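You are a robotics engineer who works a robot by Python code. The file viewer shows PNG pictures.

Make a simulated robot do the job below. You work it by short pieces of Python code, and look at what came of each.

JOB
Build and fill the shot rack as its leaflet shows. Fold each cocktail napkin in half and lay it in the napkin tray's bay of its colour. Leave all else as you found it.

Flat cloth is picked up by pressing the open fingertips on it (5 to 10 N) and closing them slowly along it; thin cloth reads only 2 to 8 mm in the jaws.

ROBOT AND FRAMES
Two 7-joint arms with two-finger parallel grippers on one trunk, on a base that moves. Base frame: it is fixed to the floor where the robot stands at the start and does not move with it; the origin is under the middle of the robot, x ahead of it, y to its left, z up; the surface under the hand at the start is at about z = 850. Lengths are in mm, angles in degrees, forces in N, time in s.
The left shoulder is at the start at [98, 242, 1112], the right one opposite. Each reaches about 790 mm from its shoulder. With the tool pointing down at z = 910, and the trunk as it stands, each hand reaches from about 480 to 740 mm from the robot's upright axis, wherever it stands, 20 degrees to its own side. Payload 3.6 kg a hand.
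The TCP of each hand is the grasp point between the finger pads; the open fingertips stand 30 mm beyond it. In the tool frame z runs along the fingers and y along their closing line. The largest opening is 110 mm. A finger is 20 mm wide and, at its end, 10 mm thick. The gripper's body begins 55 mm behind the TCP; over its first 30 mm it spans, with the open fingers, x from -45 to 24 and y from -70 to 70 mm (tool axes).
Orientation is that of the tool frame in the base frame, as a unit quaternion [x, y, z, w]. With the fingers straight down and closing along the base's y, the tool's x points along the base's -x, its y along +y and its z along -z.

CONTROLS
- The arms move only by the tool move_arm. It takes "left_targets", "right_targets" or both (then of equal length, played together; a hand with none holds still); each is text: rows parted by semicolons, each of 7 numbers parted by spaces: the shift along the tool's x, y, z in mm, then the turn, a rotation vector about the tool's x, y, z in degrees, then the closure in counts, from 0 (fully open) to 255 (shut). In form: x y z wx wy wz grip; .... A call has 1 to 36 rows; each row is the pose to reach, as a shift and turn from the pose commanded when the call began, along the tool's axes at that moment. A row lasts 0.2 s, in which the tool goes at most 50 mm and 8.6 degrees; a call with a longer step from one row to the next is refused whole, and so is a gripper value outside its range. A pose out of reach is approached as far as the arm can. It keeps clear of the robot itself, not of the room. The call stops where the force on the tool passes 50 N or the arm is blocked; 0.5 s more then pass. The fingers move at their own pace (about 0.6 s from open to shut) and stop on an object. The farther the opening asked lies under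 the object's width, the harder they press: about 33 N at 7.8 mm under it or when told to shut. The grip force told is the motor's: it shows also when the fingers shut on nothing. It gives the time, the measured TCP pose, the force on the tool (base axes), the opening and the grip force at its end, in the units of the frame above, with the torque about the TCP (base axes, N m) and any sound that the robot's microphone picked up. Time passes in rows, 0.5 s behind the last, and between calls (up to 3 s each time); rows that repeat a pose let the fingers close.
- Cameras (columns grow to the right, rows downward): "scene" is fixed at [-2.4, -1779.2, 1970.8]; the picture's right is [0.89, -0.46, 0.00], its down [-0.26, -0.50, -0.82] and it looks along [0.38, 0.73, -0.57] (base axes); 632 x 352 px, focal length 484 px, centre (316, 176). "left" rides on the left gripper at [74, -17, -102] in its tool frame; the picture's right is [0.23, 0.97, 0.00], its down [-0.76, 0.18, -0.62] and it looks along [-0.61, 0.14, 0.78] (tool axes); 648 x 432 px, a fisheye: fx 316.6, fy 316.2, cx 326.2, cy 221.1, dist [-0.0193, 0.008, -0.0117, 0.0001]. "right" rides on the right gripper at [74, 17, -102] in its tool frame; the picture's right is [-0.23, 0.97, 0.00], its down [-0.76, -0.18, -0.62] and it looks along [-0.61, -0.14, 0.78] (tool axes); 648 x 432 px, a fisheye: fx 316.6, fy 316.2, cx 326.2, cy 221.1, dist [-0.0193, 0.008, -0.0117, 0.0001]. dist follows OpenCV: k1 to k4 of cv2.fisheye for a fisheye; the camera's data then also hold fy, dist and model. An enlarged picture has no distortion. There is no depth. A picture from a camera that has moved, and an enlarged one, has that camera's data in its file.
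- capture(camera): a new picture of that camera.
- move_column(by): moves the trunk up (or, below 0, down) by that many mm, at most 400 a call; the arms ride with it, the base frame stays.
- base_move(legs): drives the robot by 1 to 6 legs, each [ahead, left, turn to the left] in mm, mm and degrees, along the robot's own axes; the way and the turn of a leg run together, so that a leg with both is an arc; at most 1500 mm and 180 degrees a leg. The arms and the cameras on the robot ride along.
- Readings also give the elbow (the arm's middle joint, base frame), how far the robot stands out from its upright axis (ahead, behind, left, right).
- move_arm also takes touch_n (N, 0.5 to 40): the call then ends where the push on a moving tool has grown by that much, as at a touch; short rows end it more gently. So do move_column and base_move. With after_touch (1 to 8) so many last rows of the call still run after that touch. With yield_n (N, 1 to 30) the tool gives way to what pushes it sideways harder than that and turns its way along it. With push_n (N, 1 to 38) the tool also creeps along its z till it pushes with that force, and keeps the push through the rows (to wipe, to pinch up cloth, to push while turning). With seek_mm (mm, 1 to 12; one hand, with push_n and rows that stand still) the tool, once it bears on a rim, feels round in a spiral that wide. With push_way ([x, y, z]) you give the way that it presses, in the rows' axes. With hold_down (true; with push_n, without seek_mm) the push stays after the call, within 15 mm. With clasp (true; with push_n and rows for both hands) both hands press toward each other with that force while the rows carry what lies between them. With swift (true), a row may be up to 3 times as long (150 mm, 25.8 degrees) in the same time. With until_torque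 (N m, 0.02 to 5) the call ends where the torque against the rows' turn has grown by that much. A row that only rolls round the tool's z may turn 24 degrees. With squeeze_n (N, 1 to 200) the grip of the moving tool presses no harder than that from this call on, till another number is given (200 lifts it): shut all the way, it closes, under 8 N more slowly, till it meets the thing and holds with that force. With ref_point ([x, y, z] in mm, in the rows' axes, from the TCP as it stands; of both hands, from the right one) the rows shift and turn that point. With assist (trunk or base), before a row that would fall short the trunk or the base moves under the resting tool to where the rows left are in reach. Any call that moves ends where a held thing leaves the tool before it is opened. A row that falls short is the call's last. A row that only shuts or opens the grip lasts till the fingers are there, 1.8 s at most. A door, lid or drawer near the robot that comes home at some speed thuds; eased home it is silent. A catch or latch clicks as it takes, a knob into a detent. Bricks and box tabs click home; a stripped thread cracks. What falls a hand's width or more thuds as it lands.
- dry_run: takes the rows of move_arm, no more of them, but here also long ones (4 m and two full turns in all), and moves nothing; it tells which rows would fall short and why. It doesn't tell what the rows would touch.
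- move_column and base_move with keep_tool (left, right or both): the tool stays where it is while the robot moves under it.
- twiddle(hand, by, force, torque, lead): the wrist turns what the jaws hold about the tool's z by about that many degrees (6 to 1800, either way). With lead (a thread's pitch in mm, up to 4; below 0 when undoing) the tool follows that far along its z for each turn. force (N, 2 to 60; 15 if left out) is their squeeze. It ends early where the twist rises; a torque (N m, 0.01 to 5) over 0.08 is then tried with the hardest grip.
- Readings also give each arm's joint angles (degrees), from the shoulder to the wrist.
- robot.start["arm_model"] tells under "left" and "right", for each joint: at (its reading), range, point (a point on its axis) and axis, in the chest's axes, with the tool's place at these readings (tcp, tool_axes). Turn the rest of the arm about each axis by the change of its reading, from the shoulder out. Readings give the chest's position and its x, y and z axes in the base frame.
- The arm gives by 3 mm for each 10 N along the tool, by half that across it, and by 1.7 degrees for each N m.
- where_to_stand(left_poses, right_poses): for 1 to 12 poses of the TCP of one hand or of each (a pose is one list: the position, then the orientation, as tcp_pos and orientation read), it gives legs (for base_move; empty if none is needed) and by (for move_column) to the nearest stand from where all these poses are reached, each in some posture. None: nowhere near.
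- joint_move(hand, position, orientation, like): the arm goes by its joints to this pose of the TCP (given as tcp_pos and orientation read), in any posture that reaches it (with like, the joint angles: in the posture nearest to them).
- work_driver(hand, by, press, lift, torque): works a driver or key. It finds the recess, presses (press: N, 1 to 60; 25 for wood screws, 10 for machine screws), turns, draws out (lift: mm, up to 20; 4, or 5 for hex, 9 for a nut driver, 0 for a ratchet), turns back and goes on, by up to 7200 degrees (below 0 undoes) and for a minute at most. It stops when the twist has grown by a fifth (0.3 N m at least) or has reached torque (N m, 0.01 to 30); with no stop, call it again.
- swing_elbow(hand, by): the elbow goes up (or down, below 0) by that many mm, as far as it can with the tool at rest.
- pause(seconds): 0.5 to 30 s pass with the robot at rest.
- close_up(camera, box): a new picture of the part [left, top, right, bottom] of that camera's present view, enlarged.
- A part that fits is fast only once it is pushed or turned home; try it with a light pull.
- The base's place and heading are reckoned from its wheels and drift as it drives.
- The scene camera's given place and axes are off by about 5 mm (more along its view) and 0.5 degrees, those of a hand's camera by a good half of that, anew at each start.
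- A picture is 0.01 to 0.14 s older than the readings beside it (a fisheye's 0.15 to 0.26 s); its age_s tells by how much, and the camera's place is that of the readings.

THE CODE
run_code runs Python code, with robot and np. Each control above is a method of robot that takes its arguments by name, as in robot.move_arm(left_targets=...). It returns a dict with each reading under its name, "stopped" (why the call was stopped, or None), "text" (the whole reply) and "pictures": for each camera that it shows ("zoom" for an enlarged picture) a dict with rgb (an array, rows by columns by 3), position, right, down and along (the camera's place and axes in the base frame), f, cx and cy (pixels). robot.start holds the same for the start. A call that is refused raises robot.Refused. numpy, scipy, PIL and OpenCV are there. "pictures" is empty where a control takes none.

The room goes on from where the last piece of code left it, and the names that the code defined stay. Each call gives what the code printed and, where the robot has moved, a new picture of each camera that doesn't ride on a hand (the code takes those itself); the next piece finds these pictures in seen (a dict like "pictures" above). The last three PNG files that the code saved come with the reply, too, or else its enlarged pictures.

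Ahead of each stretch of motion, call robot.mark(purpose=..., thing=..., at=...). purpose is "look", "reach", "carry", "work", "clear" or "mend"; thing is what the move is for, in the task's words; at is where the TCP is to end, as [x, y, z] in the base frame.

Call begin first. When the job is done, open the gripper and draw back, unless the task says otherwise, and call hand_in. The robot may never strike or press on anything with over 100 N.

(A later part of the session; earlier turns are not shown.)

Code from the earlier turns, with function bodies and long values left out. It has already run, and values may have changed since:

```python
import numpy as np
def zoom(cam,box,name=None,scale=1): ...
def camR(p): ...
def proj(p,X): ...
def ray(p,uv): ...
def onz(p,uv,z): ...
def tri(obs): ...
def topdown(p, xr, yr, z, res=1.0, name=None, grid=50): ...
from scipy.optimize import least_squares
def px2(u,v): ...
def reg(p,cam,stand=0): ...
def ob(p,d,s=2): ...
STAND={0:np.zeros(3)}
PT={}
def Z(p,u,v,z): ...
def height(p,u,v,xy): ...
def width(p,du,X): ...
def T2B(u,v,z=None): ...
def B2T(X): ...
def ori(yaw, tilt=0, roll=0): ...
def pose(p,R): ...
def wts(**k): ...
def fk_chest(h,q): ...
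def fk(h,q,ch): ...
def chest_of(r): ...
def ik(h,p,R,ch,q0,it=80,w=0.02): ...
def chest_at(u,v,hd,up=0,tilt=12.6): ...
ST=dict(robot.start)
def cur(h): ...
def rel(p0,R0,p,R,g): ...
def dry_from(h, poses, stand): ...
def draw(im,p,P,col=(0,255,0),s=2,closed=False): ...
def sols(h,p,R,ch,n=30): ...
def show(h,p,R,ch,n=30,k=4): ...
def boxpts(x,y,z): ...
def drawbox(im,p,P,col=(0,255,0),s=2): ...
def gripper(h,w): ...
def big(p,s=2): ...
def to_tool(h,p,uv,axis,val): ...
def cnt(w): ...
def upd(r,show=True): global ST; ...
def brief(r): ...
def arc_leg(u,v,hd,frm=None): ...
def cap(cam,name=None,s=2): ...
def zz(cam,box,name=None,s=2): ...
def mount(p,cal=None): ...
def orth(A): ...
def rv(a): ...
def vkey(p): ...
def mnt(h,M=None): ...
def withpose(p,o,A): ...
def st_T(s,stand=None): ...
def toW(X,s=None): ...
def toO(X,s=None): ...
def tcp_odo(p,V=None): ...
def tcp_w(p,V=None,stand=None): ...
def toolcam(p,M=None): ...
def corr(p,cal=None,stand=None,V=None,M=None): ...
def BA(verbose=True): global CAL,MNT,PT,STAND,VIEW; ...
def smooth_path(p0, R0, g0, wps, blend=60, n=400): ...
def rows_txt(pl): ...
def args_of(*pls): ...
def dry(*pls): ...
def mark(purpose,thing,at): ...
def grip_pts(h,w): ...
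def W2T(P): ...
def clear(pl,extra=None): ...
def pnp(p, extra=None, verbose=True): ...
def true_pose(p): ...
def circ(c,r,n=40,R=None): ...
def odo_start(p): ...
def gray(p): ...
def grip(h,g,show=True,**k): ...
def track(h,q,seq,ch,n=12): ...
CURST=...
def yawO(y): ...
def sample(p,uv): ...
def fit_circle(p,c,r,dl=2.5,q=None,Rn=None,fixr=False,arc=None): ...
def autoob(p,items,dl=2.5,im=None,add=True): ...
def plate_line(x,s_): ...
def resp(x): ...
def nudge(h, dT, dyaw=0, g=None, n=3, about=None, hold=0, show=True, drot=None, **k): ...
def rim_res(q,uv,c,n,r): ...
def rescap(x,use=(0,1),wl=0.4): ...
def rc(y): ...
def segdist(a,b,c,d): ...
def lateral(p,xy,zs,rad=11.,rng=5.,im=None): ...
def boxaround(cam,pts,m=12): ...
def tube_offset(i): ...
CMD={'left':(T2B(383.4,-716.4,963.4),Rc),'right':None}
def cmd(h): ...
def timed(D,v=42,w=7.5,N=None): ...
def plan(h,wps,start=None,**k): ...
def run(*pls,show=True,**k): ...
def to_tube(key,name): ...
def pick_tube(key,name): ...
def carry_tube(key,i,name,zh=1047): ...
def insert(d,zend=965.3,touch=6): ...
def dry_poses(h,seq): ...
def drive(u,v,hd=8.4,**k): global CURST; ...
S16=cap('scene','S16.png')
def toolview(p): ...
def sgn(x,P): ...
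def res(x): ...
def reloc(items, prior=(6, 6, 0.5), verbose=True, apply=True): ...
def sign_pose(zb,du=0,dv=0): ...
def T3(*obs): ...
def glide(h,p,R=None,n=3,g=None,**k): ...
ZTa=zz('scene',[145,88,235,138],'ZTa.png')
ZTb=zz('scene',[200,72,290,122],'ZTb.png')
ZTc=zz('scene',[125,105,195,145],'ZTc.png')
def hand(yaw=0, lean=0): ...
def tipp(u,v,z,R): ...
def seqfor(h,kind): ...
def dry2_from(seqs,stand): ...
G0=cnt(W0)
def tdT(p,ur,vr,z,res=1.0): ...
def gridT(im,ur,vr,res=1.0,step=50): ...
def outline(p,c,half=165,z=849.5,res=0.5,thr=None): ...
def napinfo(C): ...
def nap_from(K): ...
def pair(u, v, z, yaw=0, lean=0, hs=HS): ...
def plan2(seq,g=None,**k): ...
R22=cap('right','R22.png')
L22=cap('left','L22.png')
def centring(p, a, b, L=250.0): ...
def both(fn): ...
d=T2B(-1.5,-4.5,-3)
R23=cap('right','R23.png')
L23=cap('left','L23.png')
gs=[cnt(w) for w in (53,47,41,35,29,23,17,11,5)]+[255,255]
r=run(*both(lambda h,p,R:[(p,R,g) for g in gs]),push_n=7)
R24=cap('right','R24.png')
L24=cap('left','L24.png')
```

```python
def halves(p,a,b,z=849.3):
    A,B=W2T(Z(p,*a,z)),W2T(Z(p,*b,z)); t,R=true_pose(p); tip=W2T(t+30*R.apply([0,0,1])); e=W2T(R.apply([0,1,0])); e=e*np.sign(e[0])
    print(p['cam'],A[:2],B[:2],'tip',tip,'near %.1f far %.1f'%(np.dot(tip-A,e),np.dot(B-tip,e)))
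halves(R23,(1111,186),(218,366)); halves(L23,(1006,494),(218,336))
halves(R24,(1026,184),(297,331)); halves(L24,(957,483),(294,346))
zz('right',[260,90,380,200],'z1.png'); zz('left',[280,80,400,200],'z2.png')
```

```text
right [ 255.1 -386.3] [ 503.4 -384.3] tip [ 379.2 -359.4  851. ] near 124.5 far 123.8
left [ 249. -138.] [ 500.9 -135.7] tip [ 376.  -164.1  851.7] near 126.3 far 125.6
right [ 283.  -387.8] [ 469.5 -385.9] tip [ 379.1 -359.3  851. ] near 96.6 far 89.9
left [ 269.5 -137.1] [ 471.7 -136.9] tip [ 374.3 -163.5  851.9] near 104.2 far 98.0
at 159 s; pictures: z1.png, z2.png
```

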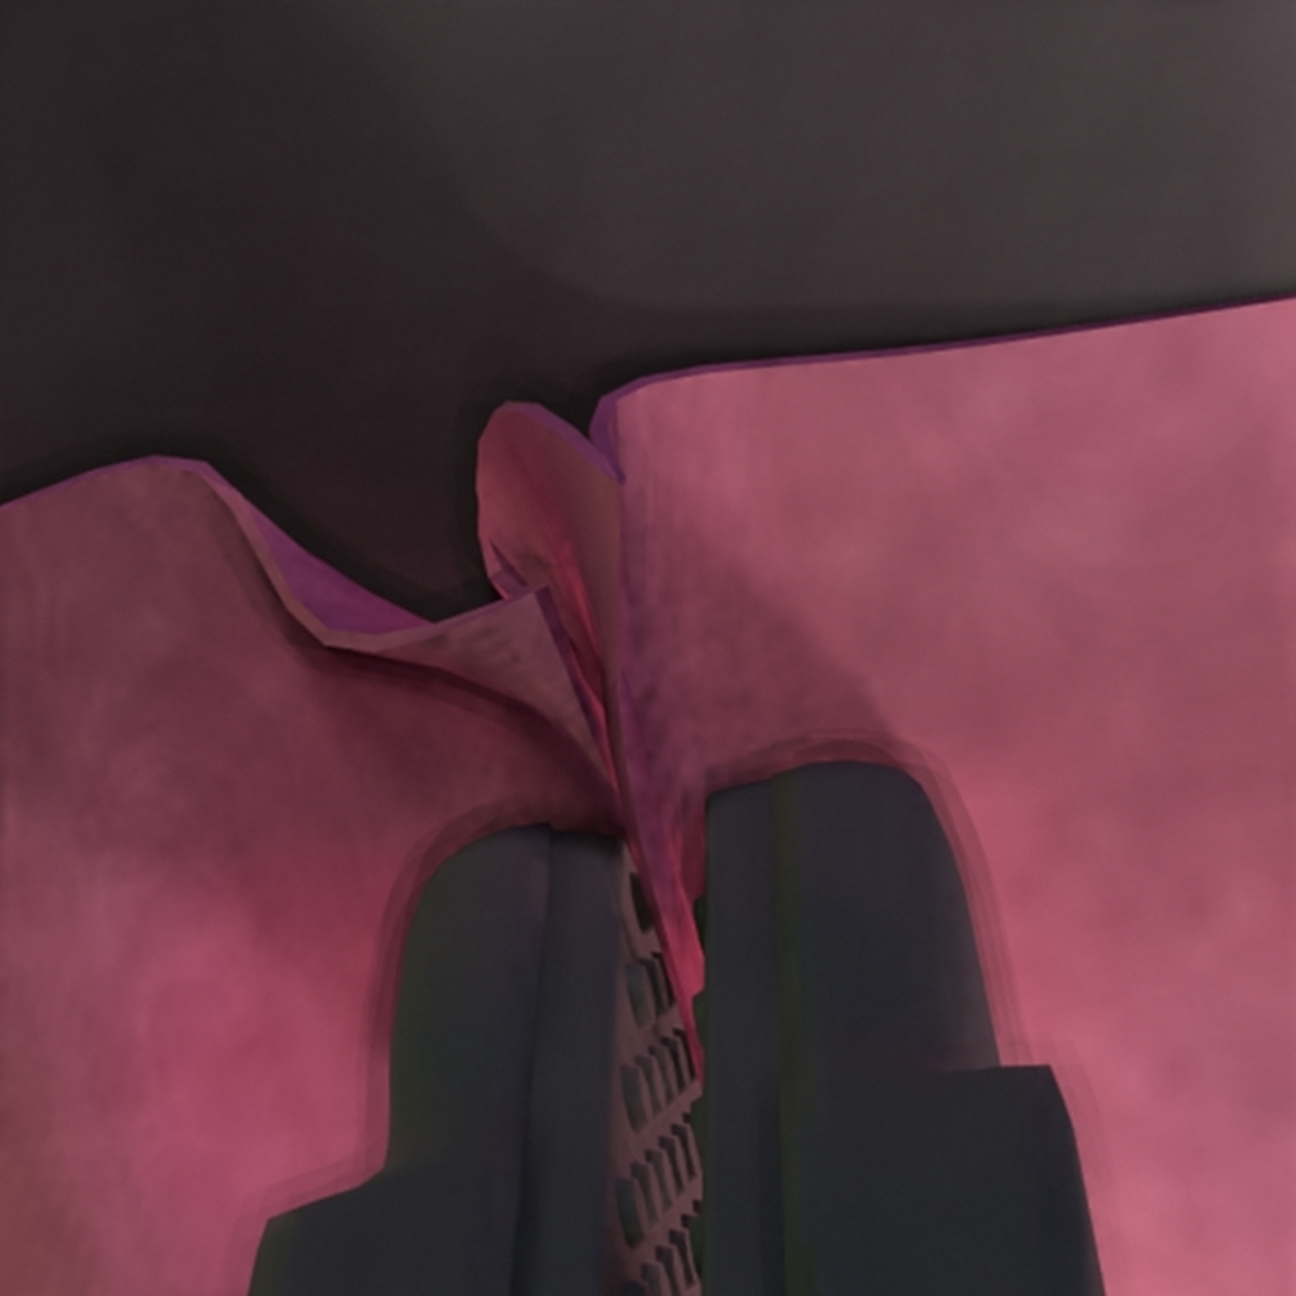

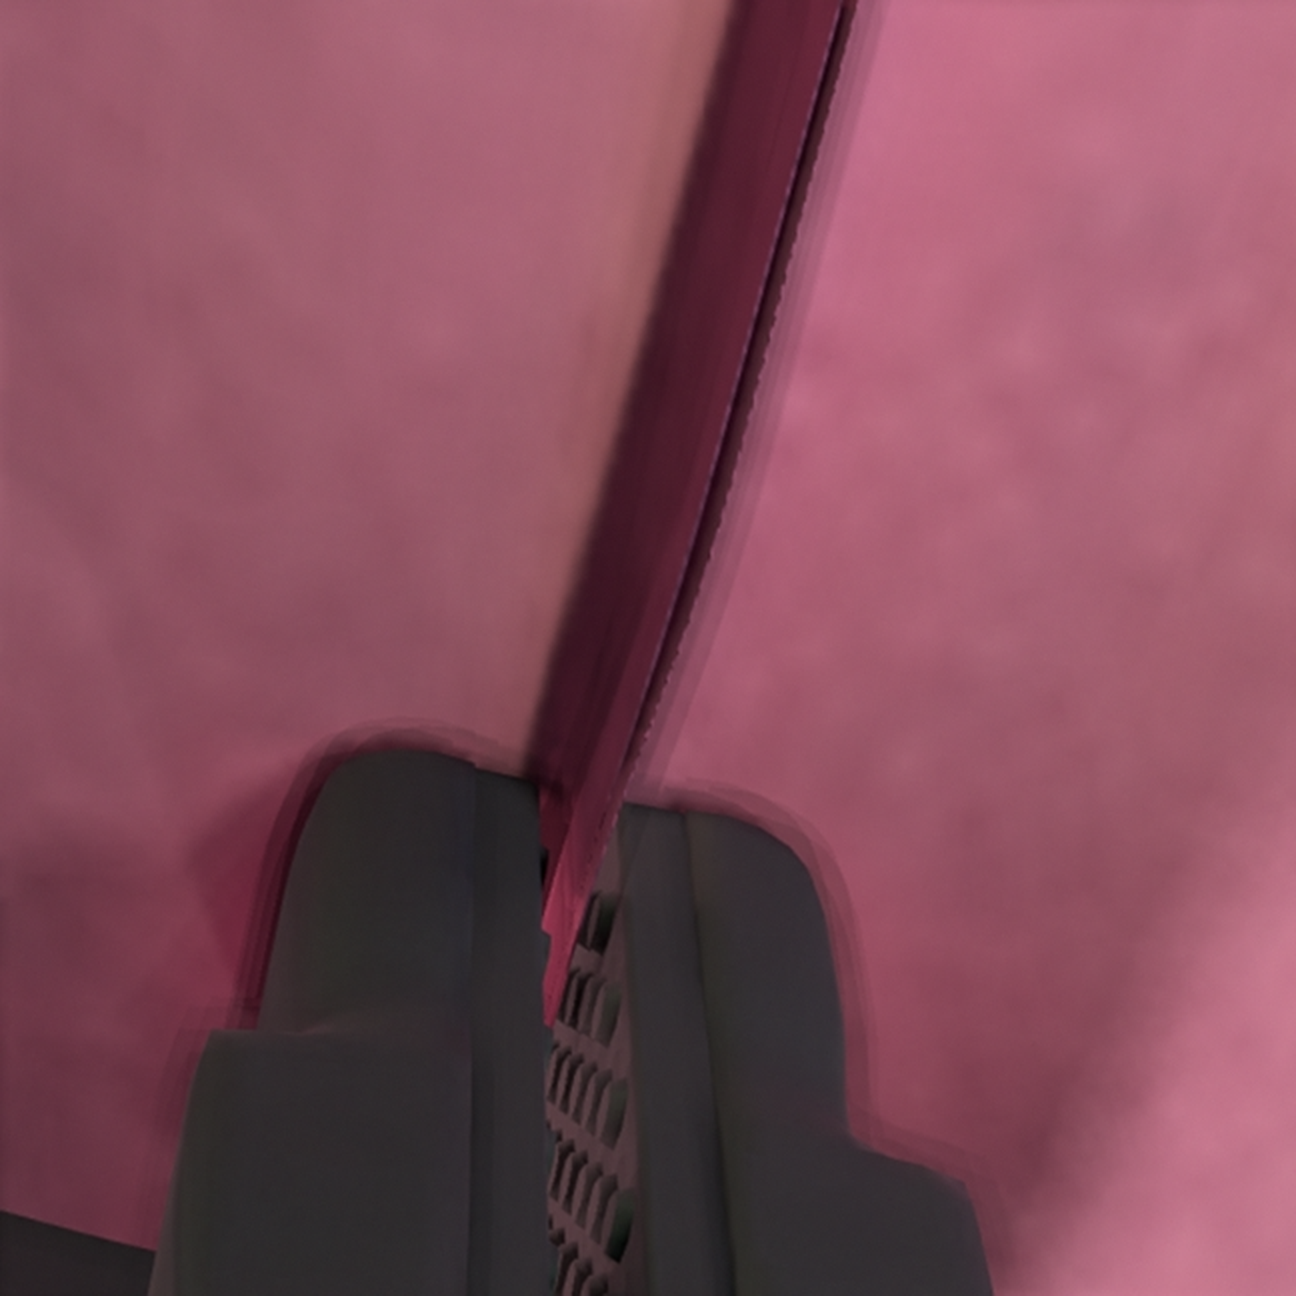

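```python
def tips_now(cmdd=True):
    T=[]
    for h in ('left','right'):
        p,R=cmd(h) if cmdd else cur(h); T.append(W2T(toW(p+30*R.apply([0,0,1]))))
    d=T[0]-T[1]; return (T[0]+T[1])/2,np.linalg.norm(d[:2])/2,np.degrees(np.arctan2(-d[0],d[1]))
c,hs,yw=tips_now(); print(c,hs,yw)
hs+=0.5
pls=plan2([pair(c[0],c[1],975,yw,0,hs),pair(470,c[1],1003,0.3,14,hs),pair(575,c[1],1000,0,25,hs)],v=28,blend=45)
dry(*pls)
mark('work','lift the pink napkin so that it folds in half',pls[1]['rows'][-1][0])
r=run(*pls)
R25=cap('right','R25.png'); L25=cap('left','L25.png'); ZN4=zz('scene',[200,100,340,212],'ZN4.png')
```

```text
[ 376.7 -261.4  851.5] 97.92299775611828 1.4145549515140108
dry (14 rows): left hand would fall short: row 14 (row 14: the arm is stretched; short by 5.0 mm and 0.0 degrees; the last pose is in reach with the trunk moved by -50.0 mm; with assist the robot looks for a place from which the rows are in reach)
t 162.7 stopped None
 left T[ 562.9 -163.  1022.4] yaw 90.0 tilt -0.0 roll -24.9 F[ 0.7 -2.6  0. ] w 2.3 gf 33.0 q [ 111   -9 -104   10 -106   86  -96]
 right T[ 563.7 -359.5 1023.4] yaw 90.0 tilt -0.0 roll -24.7 F[0.  2.  0.1] w 2.3 gf 33.3 q [108  -7 -67  15  88 -92 -41]
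 left joints allow a turn about the tool's z of: [0.0, 0.0] | right joints allow a turn about the tool's z of: [210.0, -130.0]
at 164 s; pictures: scene, R25.png, L25.png, ZN4.png
```

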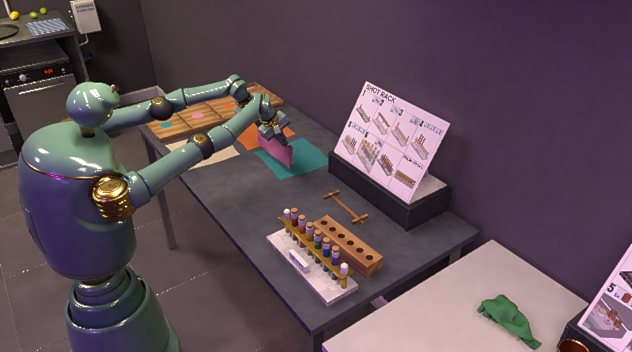

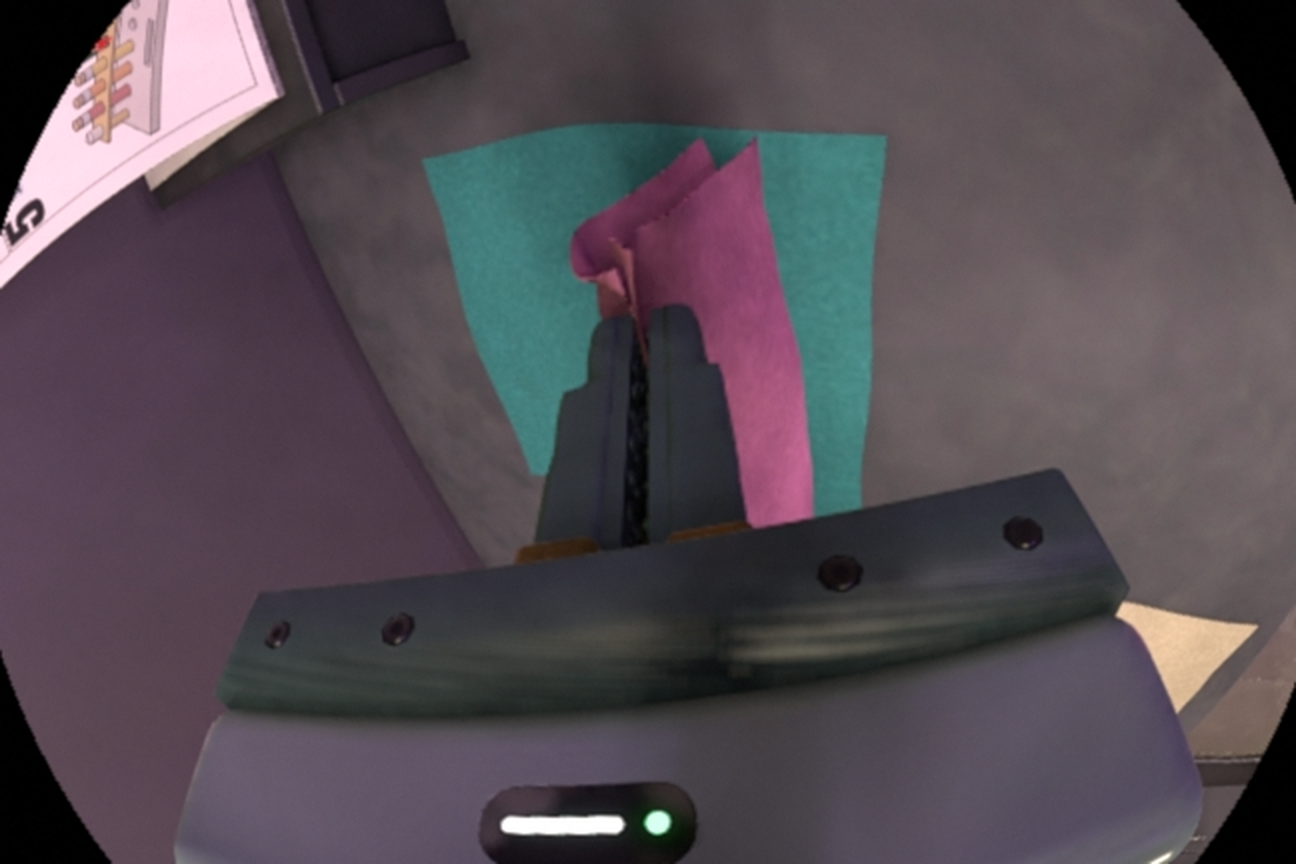

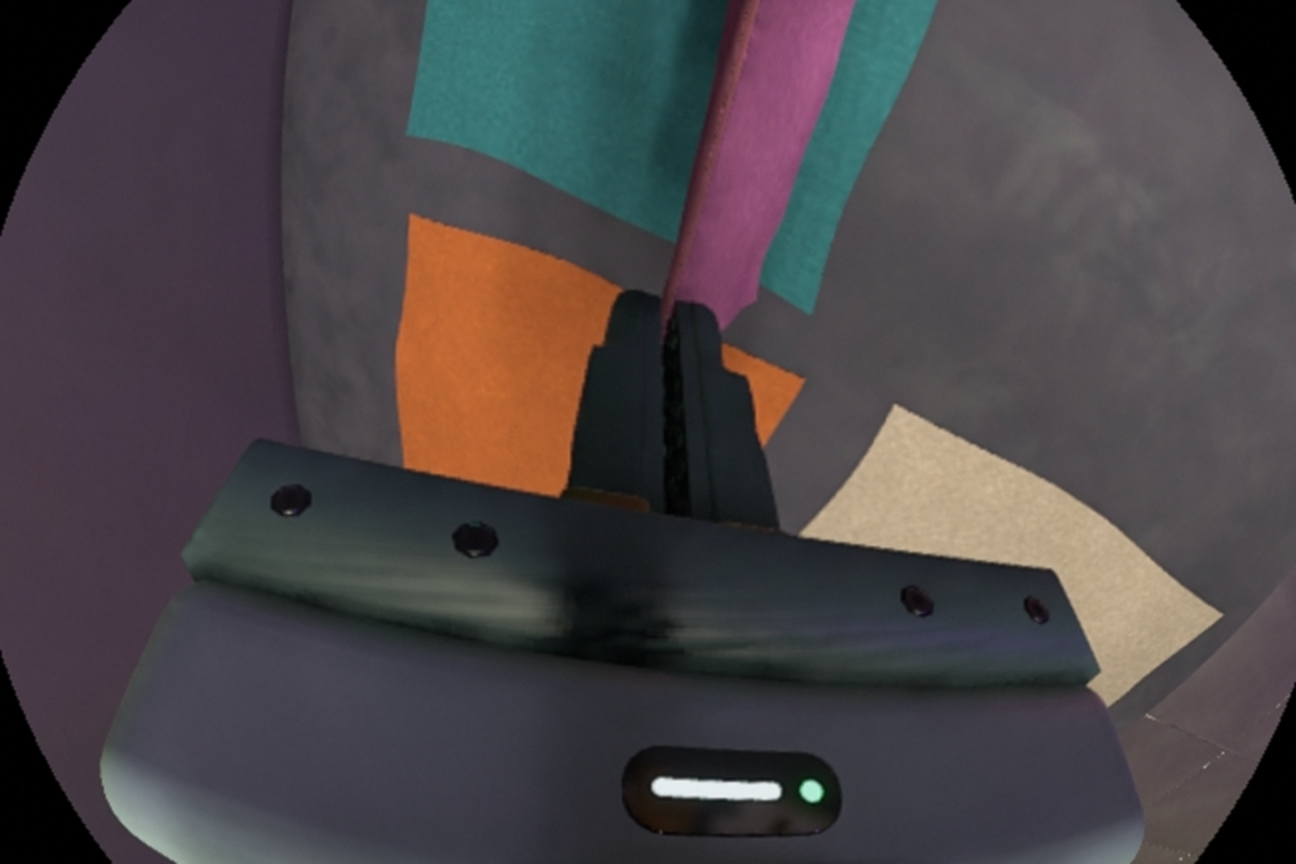

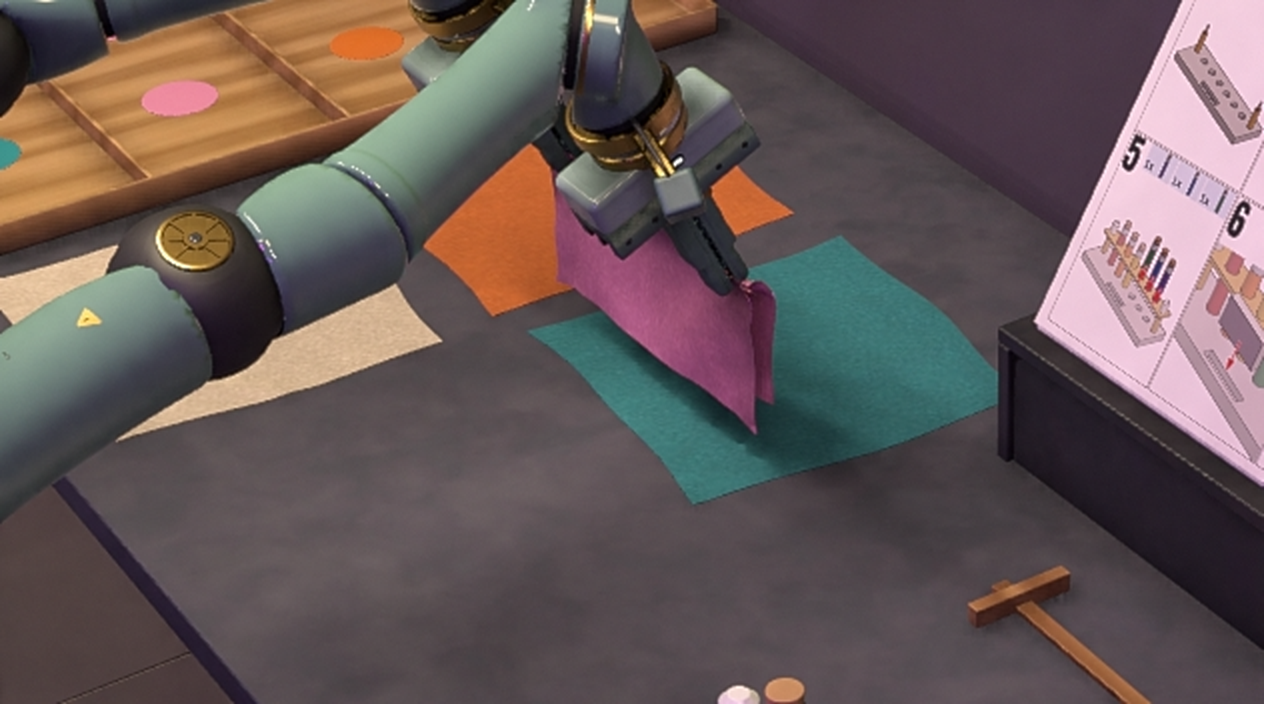

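```python
for nm,a,b_ in (('near',(756,138),(756,434)),('far',(703,138),(772,405))):
    X,e=T3((R25,a),(ZN4,b_)); print(nm,W2T(X),e)
X,e=T3((L25,(757,299)),(ZN4,(558,281))); print('left near',W2T(X),e)
print(tips_now(False),CMD['left'] is None)
```

```text
near [ 574.9 -385.   892.7] [0.1, 0.1]
far [ 584.7 -391.4  914.9] [1.0, 1.0]
left near [ 571.  -138.1  887.9] [0.3, 0.3]
(array([ 574.3, -262.5,  995.7]), np.float64(98.26016386921118), np.float64(0.29966215486091435)) False
at 164 s; pictures: none, as the robot has not moved
```

```python
for nm,uv in (('oven bottom right',(212,283)),('oven left',(35,325)),('wall corner',(315,195))): print(nm,W2T(Z(S16,*uv,0)))
BAY={'teal':332.5,'pink':496.5,'orange':660.5,'cream':824.5}; BV=339.
x,y,hd=ST['robot x, y, heading']; bW=W2T(toW([x,y,0])); print(bW,hd+STAND[CURST][2])
c,hs,yw=tips_now()
mark('carry','pink napkin to the pink bay',toO(T2B(450,BV-98,890)))
r=drive(bW[0]+14,bW[1]+BV-c[1],hd+STAND[CURST][2])
R26=cap('right','R26.png'); L26=cap('left','L26.png'); ZN5=zz('scene',[125,50,295,160],'ZN5.png')
print(tips_now(False))
```

```text
oven bottom right [ 290. 1965.    0.]
oven left [-341.8 2040.1   -0. ]
wall corner [ 919.5 2515.2   -0. ]
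[-196.  -266.3    0. ] 8.888414687864117
t 167.2 stopped None
 left T[ 581.5  428.8 1021.9] yaw 90.1 tilt -0.0 roll -24.7 F[ 0.5 -2.1  0.7] w 2.3 gf 33.2 q [ 111   -9 -104   10 -106   86  -96]
 right T[ 583.2  231.5 1023.5] yaw 90.2 tilt 0.0 roll -24.8 F[-0.1  1.7 -0.1] w 2.3 gf 32.7 q [108  -8 -67  14  88 -92 -41]
leg [ 19.1 600.3   0. ] now [-176.   322.7    0. ] 8.988414687864116
(array([592.3, 328.9, 995.5]), np.float64(98.61702163481863), np.float64(0.5943087338429784))
at 168 s; pictures: scene, R26.png, L26.png, ZN5.png
```

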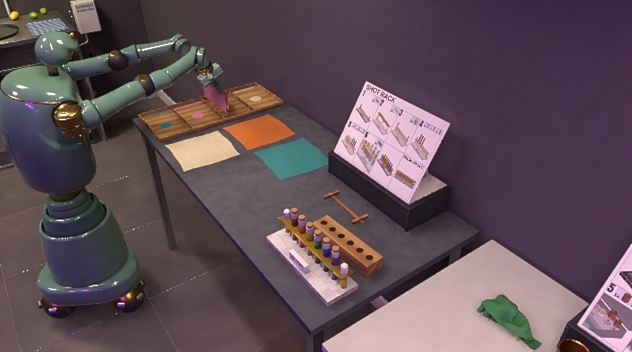

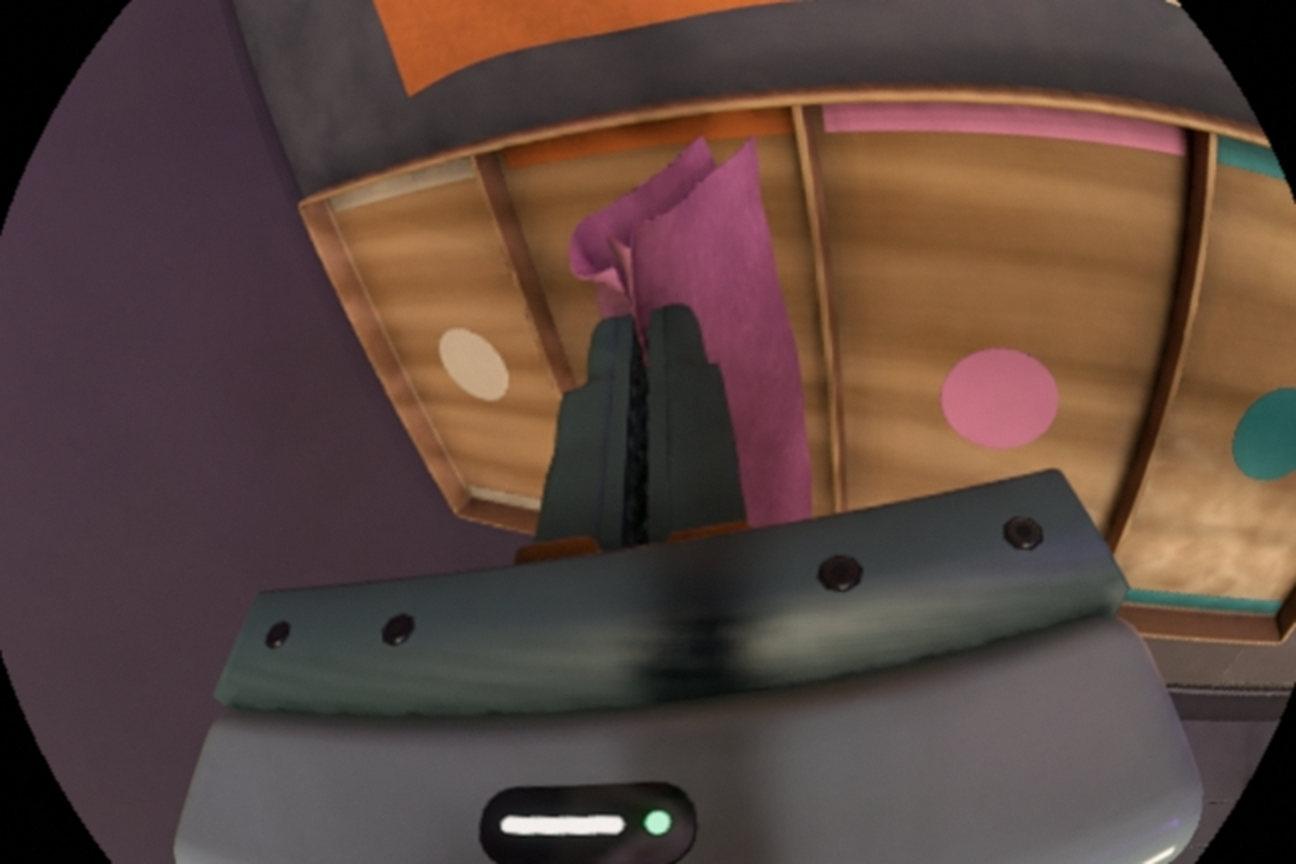

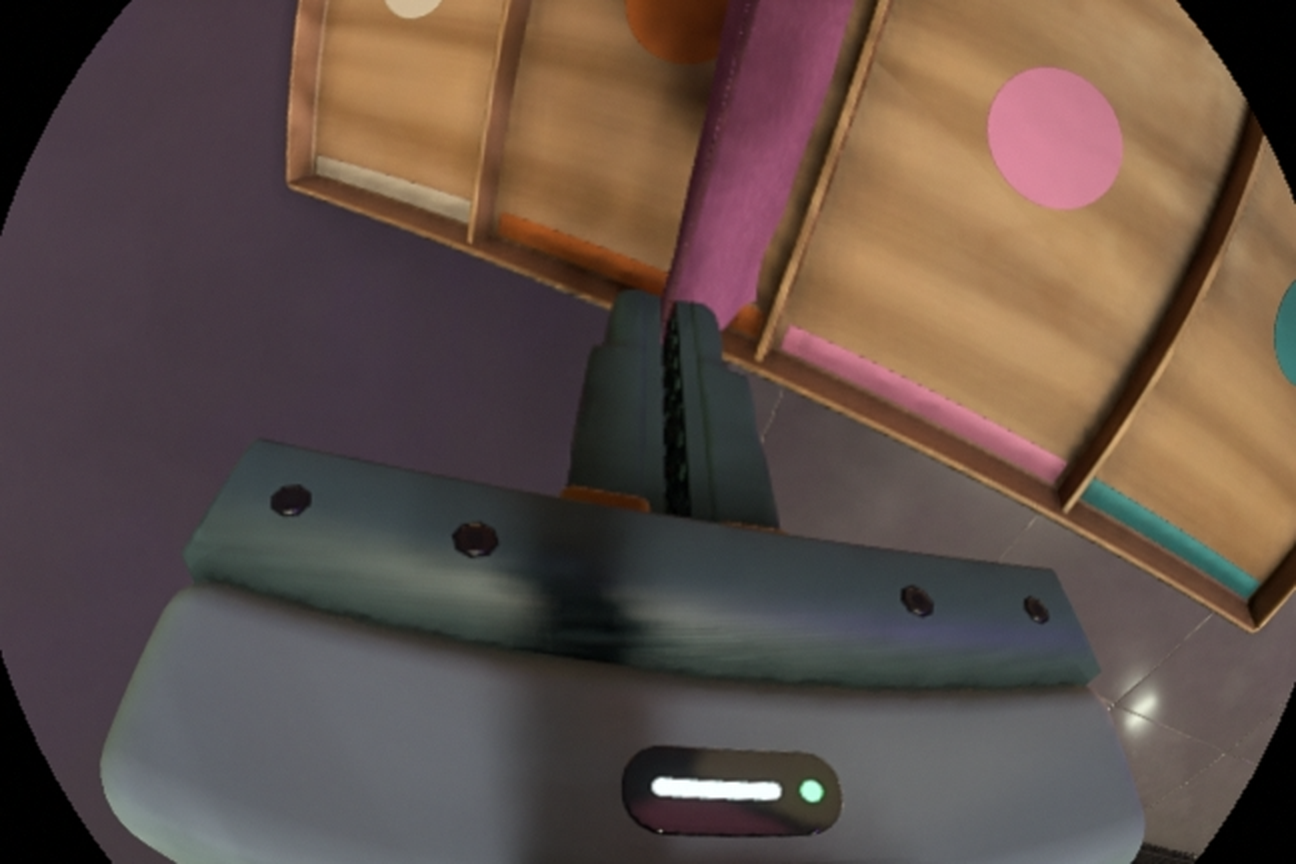

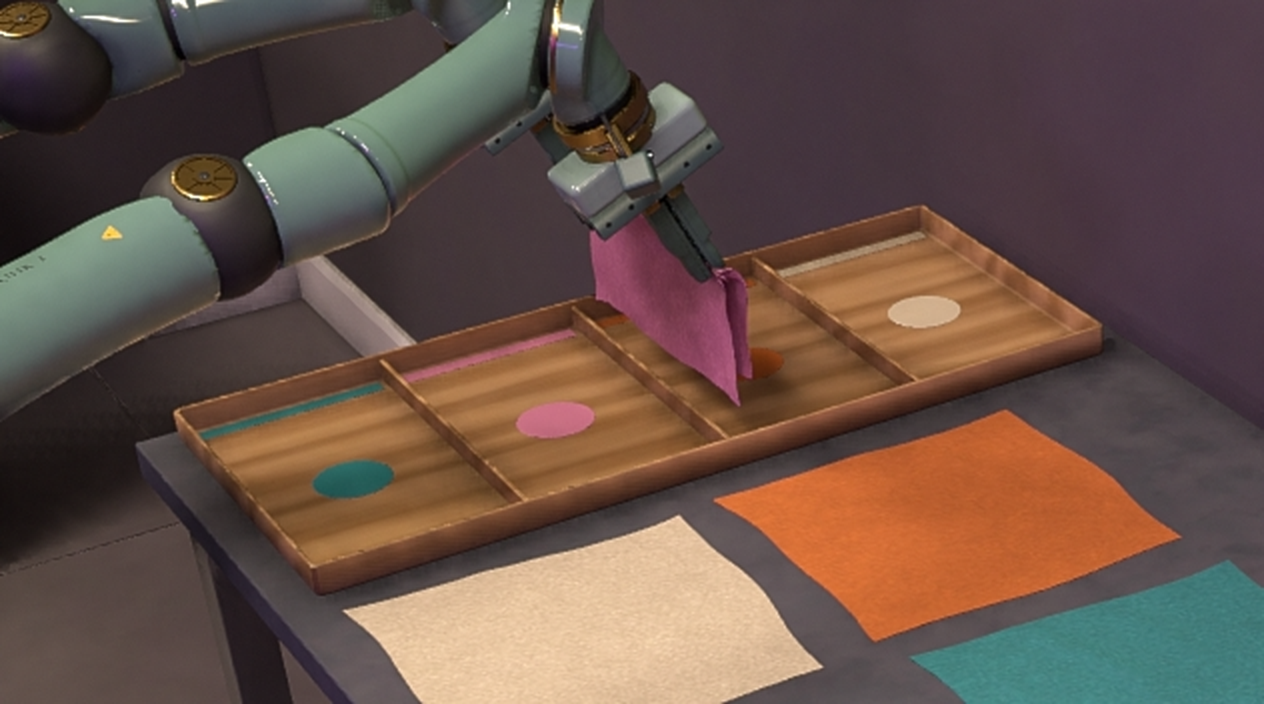

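```python
TO={'dPink':[(R26,(1000,398)),(L26,(1055,138)),(ZN5,(555,420)),(ZTa,(745,388))],'dCream':[(R26,(474,364)),(ZN5,(924,311)),(ZTb,(782,375))],
'tFL':[(R26,(456,515)),(L26,(289,186)),(ZN5,(922,206)),(ZTb,(777,142))],'tFR':[(R26,(299,205)),(ZN5,(1101,324)),(ZTb,(1171,406))],
'tNL':[(R26,(1283,642)),(L26,(1255,632)),(ZN5,(175,411)),(ZTc,(255,165))],
'd1L':[(L26,(1067,511)),(ZTa,(364,256))],'d2L':[(L26,(760,360)),(ZTa,(784,141))],'d3L':[(L26,(471,241)),(ZTb,(409,256))],
'orFL':[(R26,(411,96)),(ZN5,(1007,409))]}
names=list(TO); X0=np.array([T3(*TO[n])[0] for n in names]); s0=STAND[CURST].copy()
def res(x):
    st=dict(STAND); st[CURST]=x[:3]; r=[]
    for n,X in zip(names,x[3:].reshape(-1,3)):
        for p,uv in TO[n]: r.append((proj(corr(p,stand=st),X)-px2(*uv))/(0.5+0.6*p['f']/np.linalg.norm(X-p['position'])))
    P=dict(zip(names,x[3:].reshape(-1,3)))
    return np.r_[np.concatenate(r),(x[:3]-s0)/[8,8,0.7],(P['orFL'][2]-849)/0.7]
s=least_squares(res,np.r_[s0,X0.ravel()],loss='soft_l1'); print(s0,s.x[:3],np.abs(s.fun).max())
for n,X in zip(names,s.x[3:].reshape(-1,3)): print(n,W2T(X))
STAND[CURST]=s.x[:3].copy()
for n,X in zip(names,s.x[3:].reshape(-1,3)): PT[n]=X.copy()
print(tips_now(False))
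X,e=T3((R26,(753,137)),(ZN5,(738,407))); print('right near corner',W2T(X),e)
X,e=T3((L26,(757,299)),(ZN5,(597,298))); print('left near corner',W2T(X),e)
```

```text
[-2.2 -2.8  0.1] [-4.5 -3.  -0.2] 1.5732891229337536
dPink [497.6 340.7 850.3]
dCream [824.1 337.8 852.3]
tFL [908.7 487.8 871.4]
tFR [907.  192.4 872.9]
tNL [250.7 487.3 871.7]
d1L [415.3 483.6 869.4]
d2L [579.3 484.5 868.4]
d3L [744.2 484.4 868.2]
orFL [792.8 153.8 848.7]
(array([590. , 325.1, 995.5]), np.float64(98.61702163481863), np.float64(0.3034166096947291))
right near corner [591.2 202.4 891.4] [1.2, 1.2]
left near corner [586.9 449.4 887.9] [0.3, 0.3]
at 168 s; pictures: none, as the robot has not moved
```

```python
def go2(pls,**k):
    if not dry(*pls): raise RuntimeError('out of reach')
    return run(*pls,**k)
c,hs,yw=tips_now(); hs=min(hs,98.3); BV=339.5; v_=BV-0.7
pls=plan2([pair(586,v_-3,977,0,29,hs),pair(569,v_,958,0,32,hs),pair(540,v_,937,0,34,hs),pair(470,v_,872,0,36,hs)],v=16,blend=15)
r=go2(pls)
R27=cap('right','R27.png'); L27=cap('left','L27.png'); ZN6=zz('scene',[150,85,250,145],'ZN6.png')
```

```text
dry (14 rows): every row is in reach
t 170.6 stopped None
 left T[459.1 441.8 895.6] yaw 89.9 tilt 0.2 roll -35.8 F[-1.1 -0.4 -0.6] w 2.3 gf 33.3 q [ 111   25 -114   95 -141   70  -26]
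 right T[458.7 244.6 896.7] yaw 90.0 tilt -0.3 roll -36.0 F[-0.1  0.7  0.2] w 2.3 gf 33.2 q [ 85  23 -78  93  71 -98   9]
 left joints allow a turn about the tool's z of: [170.0, -220.0] | right joints allow a turn about the tool's z of: [210.0, -190.0]
at 171 s; pictures: scene, R27.png, L27.png, ZN6.png
```

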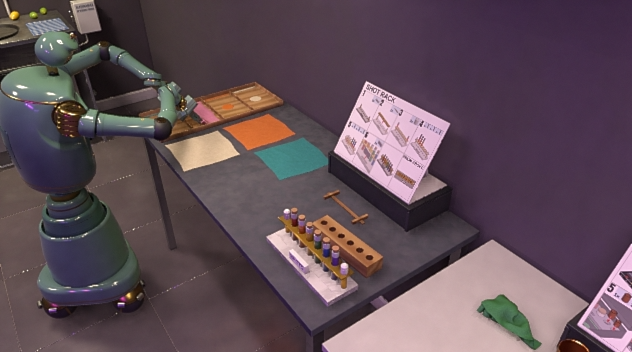

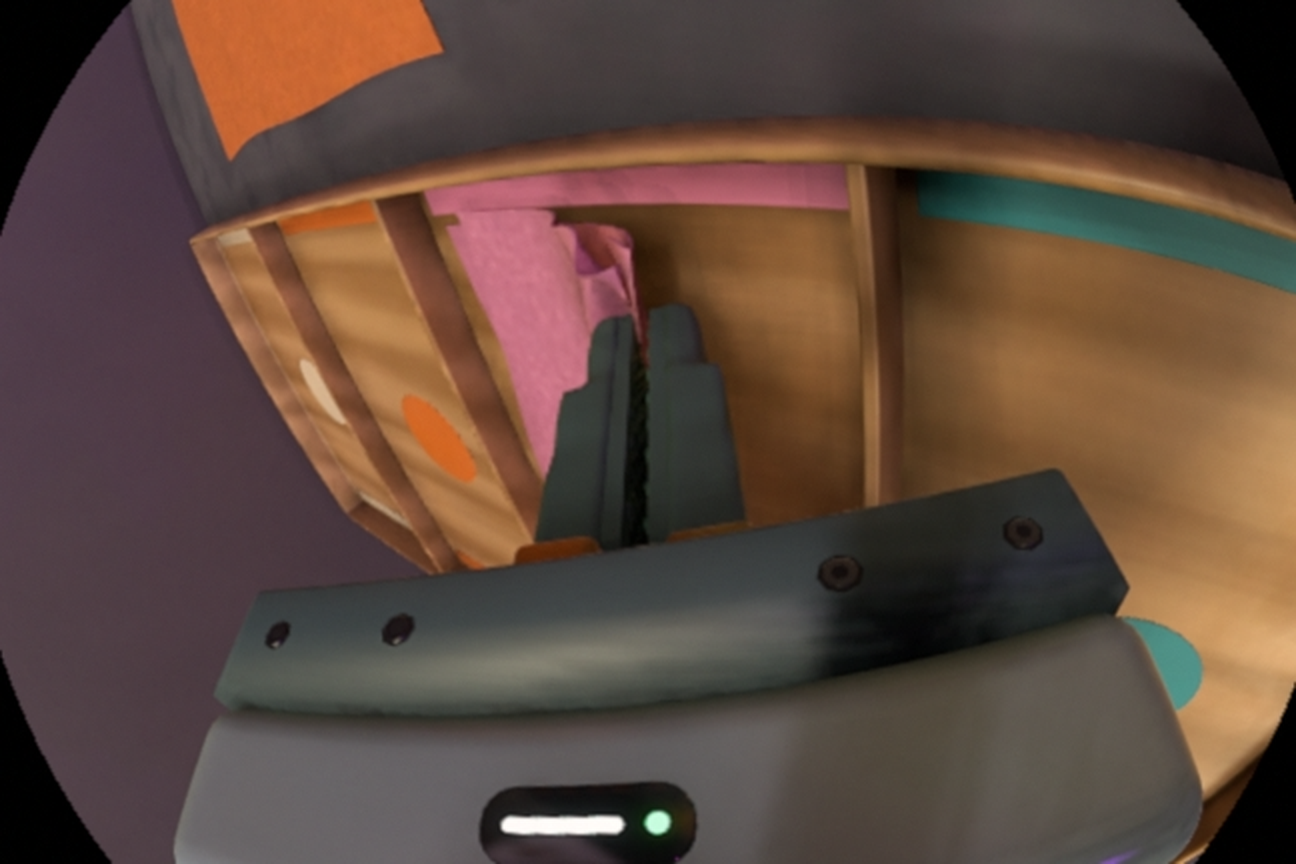

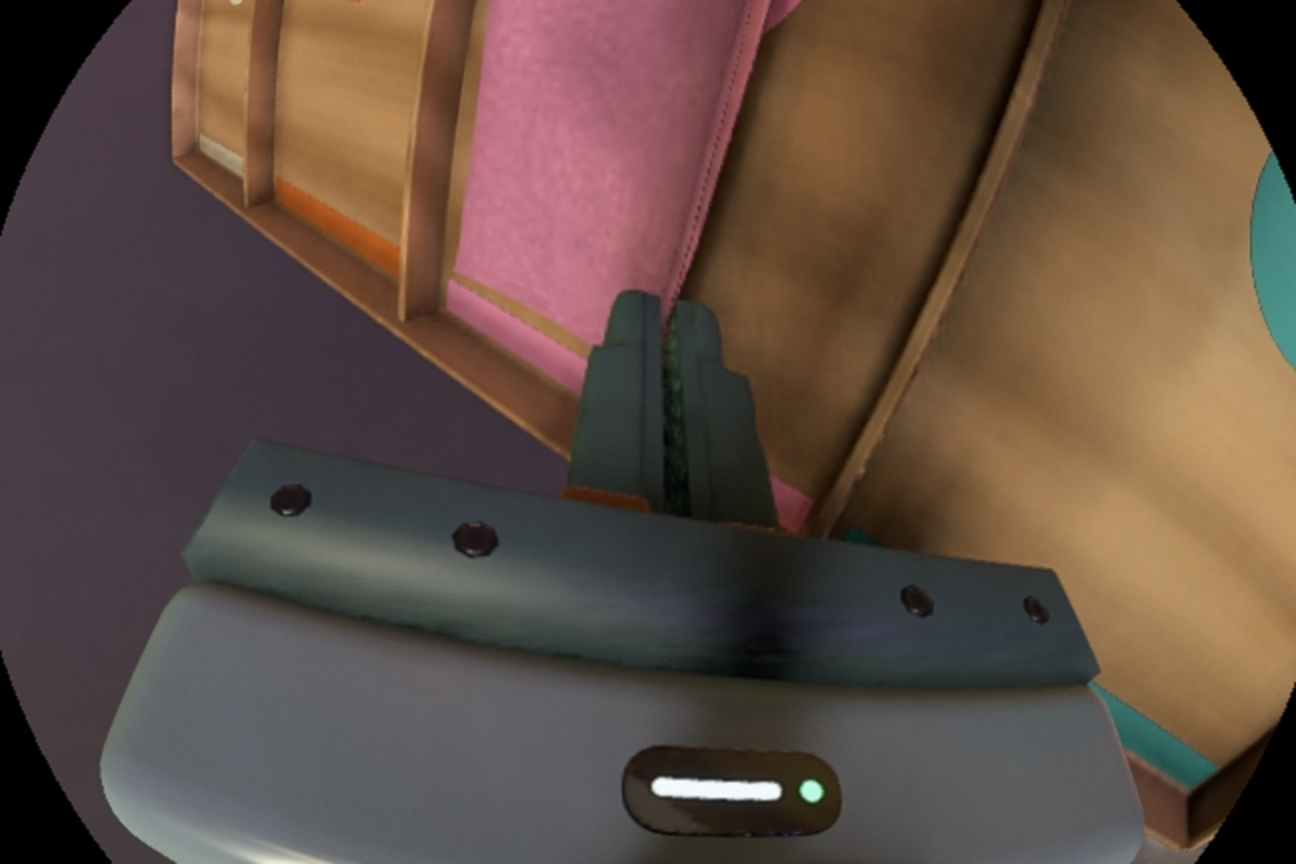

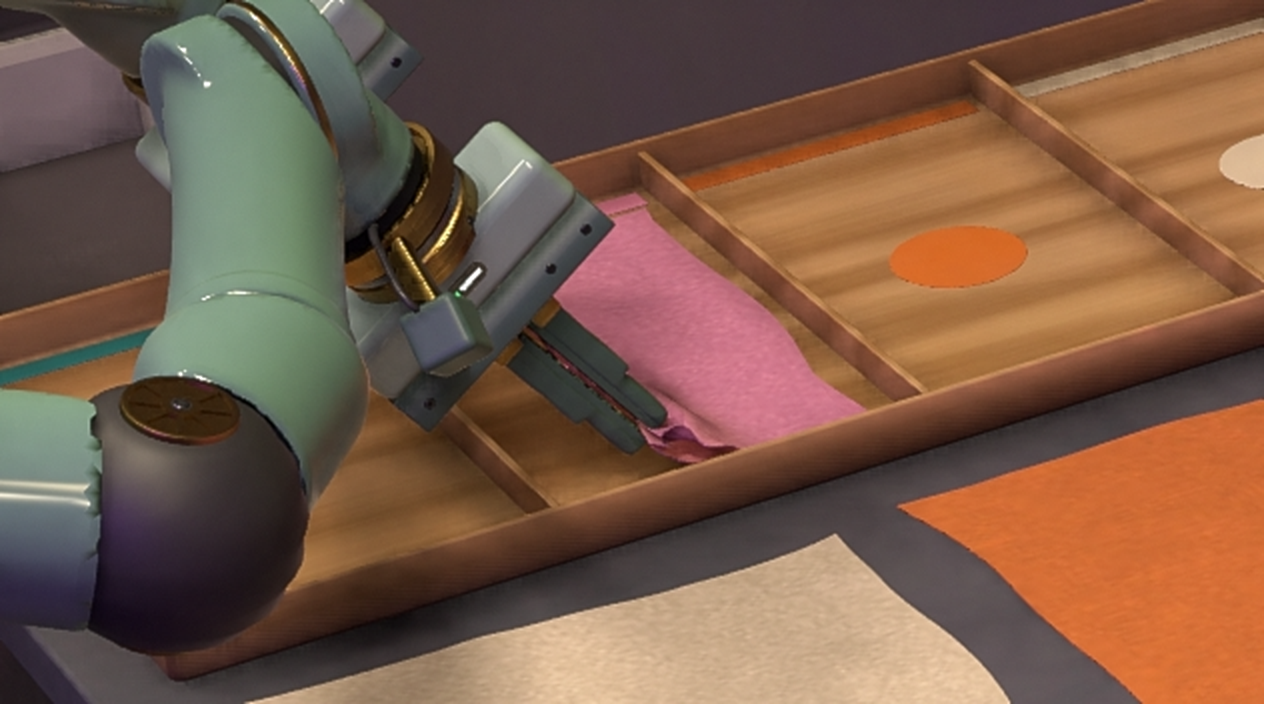

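```python
print(W2T(Z(R27,459,212,855)),W2T(Z(R27,446,227,853)),W2T(Z(L27,453,269,855)),'divider',W2T(Z(R27,376,203,868.5)),W2T(Z(L27,401,321,868.5)),tips_now(False))
zz('right',[200,70,360,230],'z1.png'); zz('left',[200,60,380,200],'z2.png')
```

```text
[554.8 209.4 855. ] [569.  215.3 853. ] [568.6 463.3 855. ] divider [581.6 197.5 868.5] [581.4 486.2 868.5] (array([471.6, 338.6, 871.8]), np.float64(98.68166194989566), np.float64(-0.30305188635953506))
at 171 s; pictures: z1.png, z2.png
```

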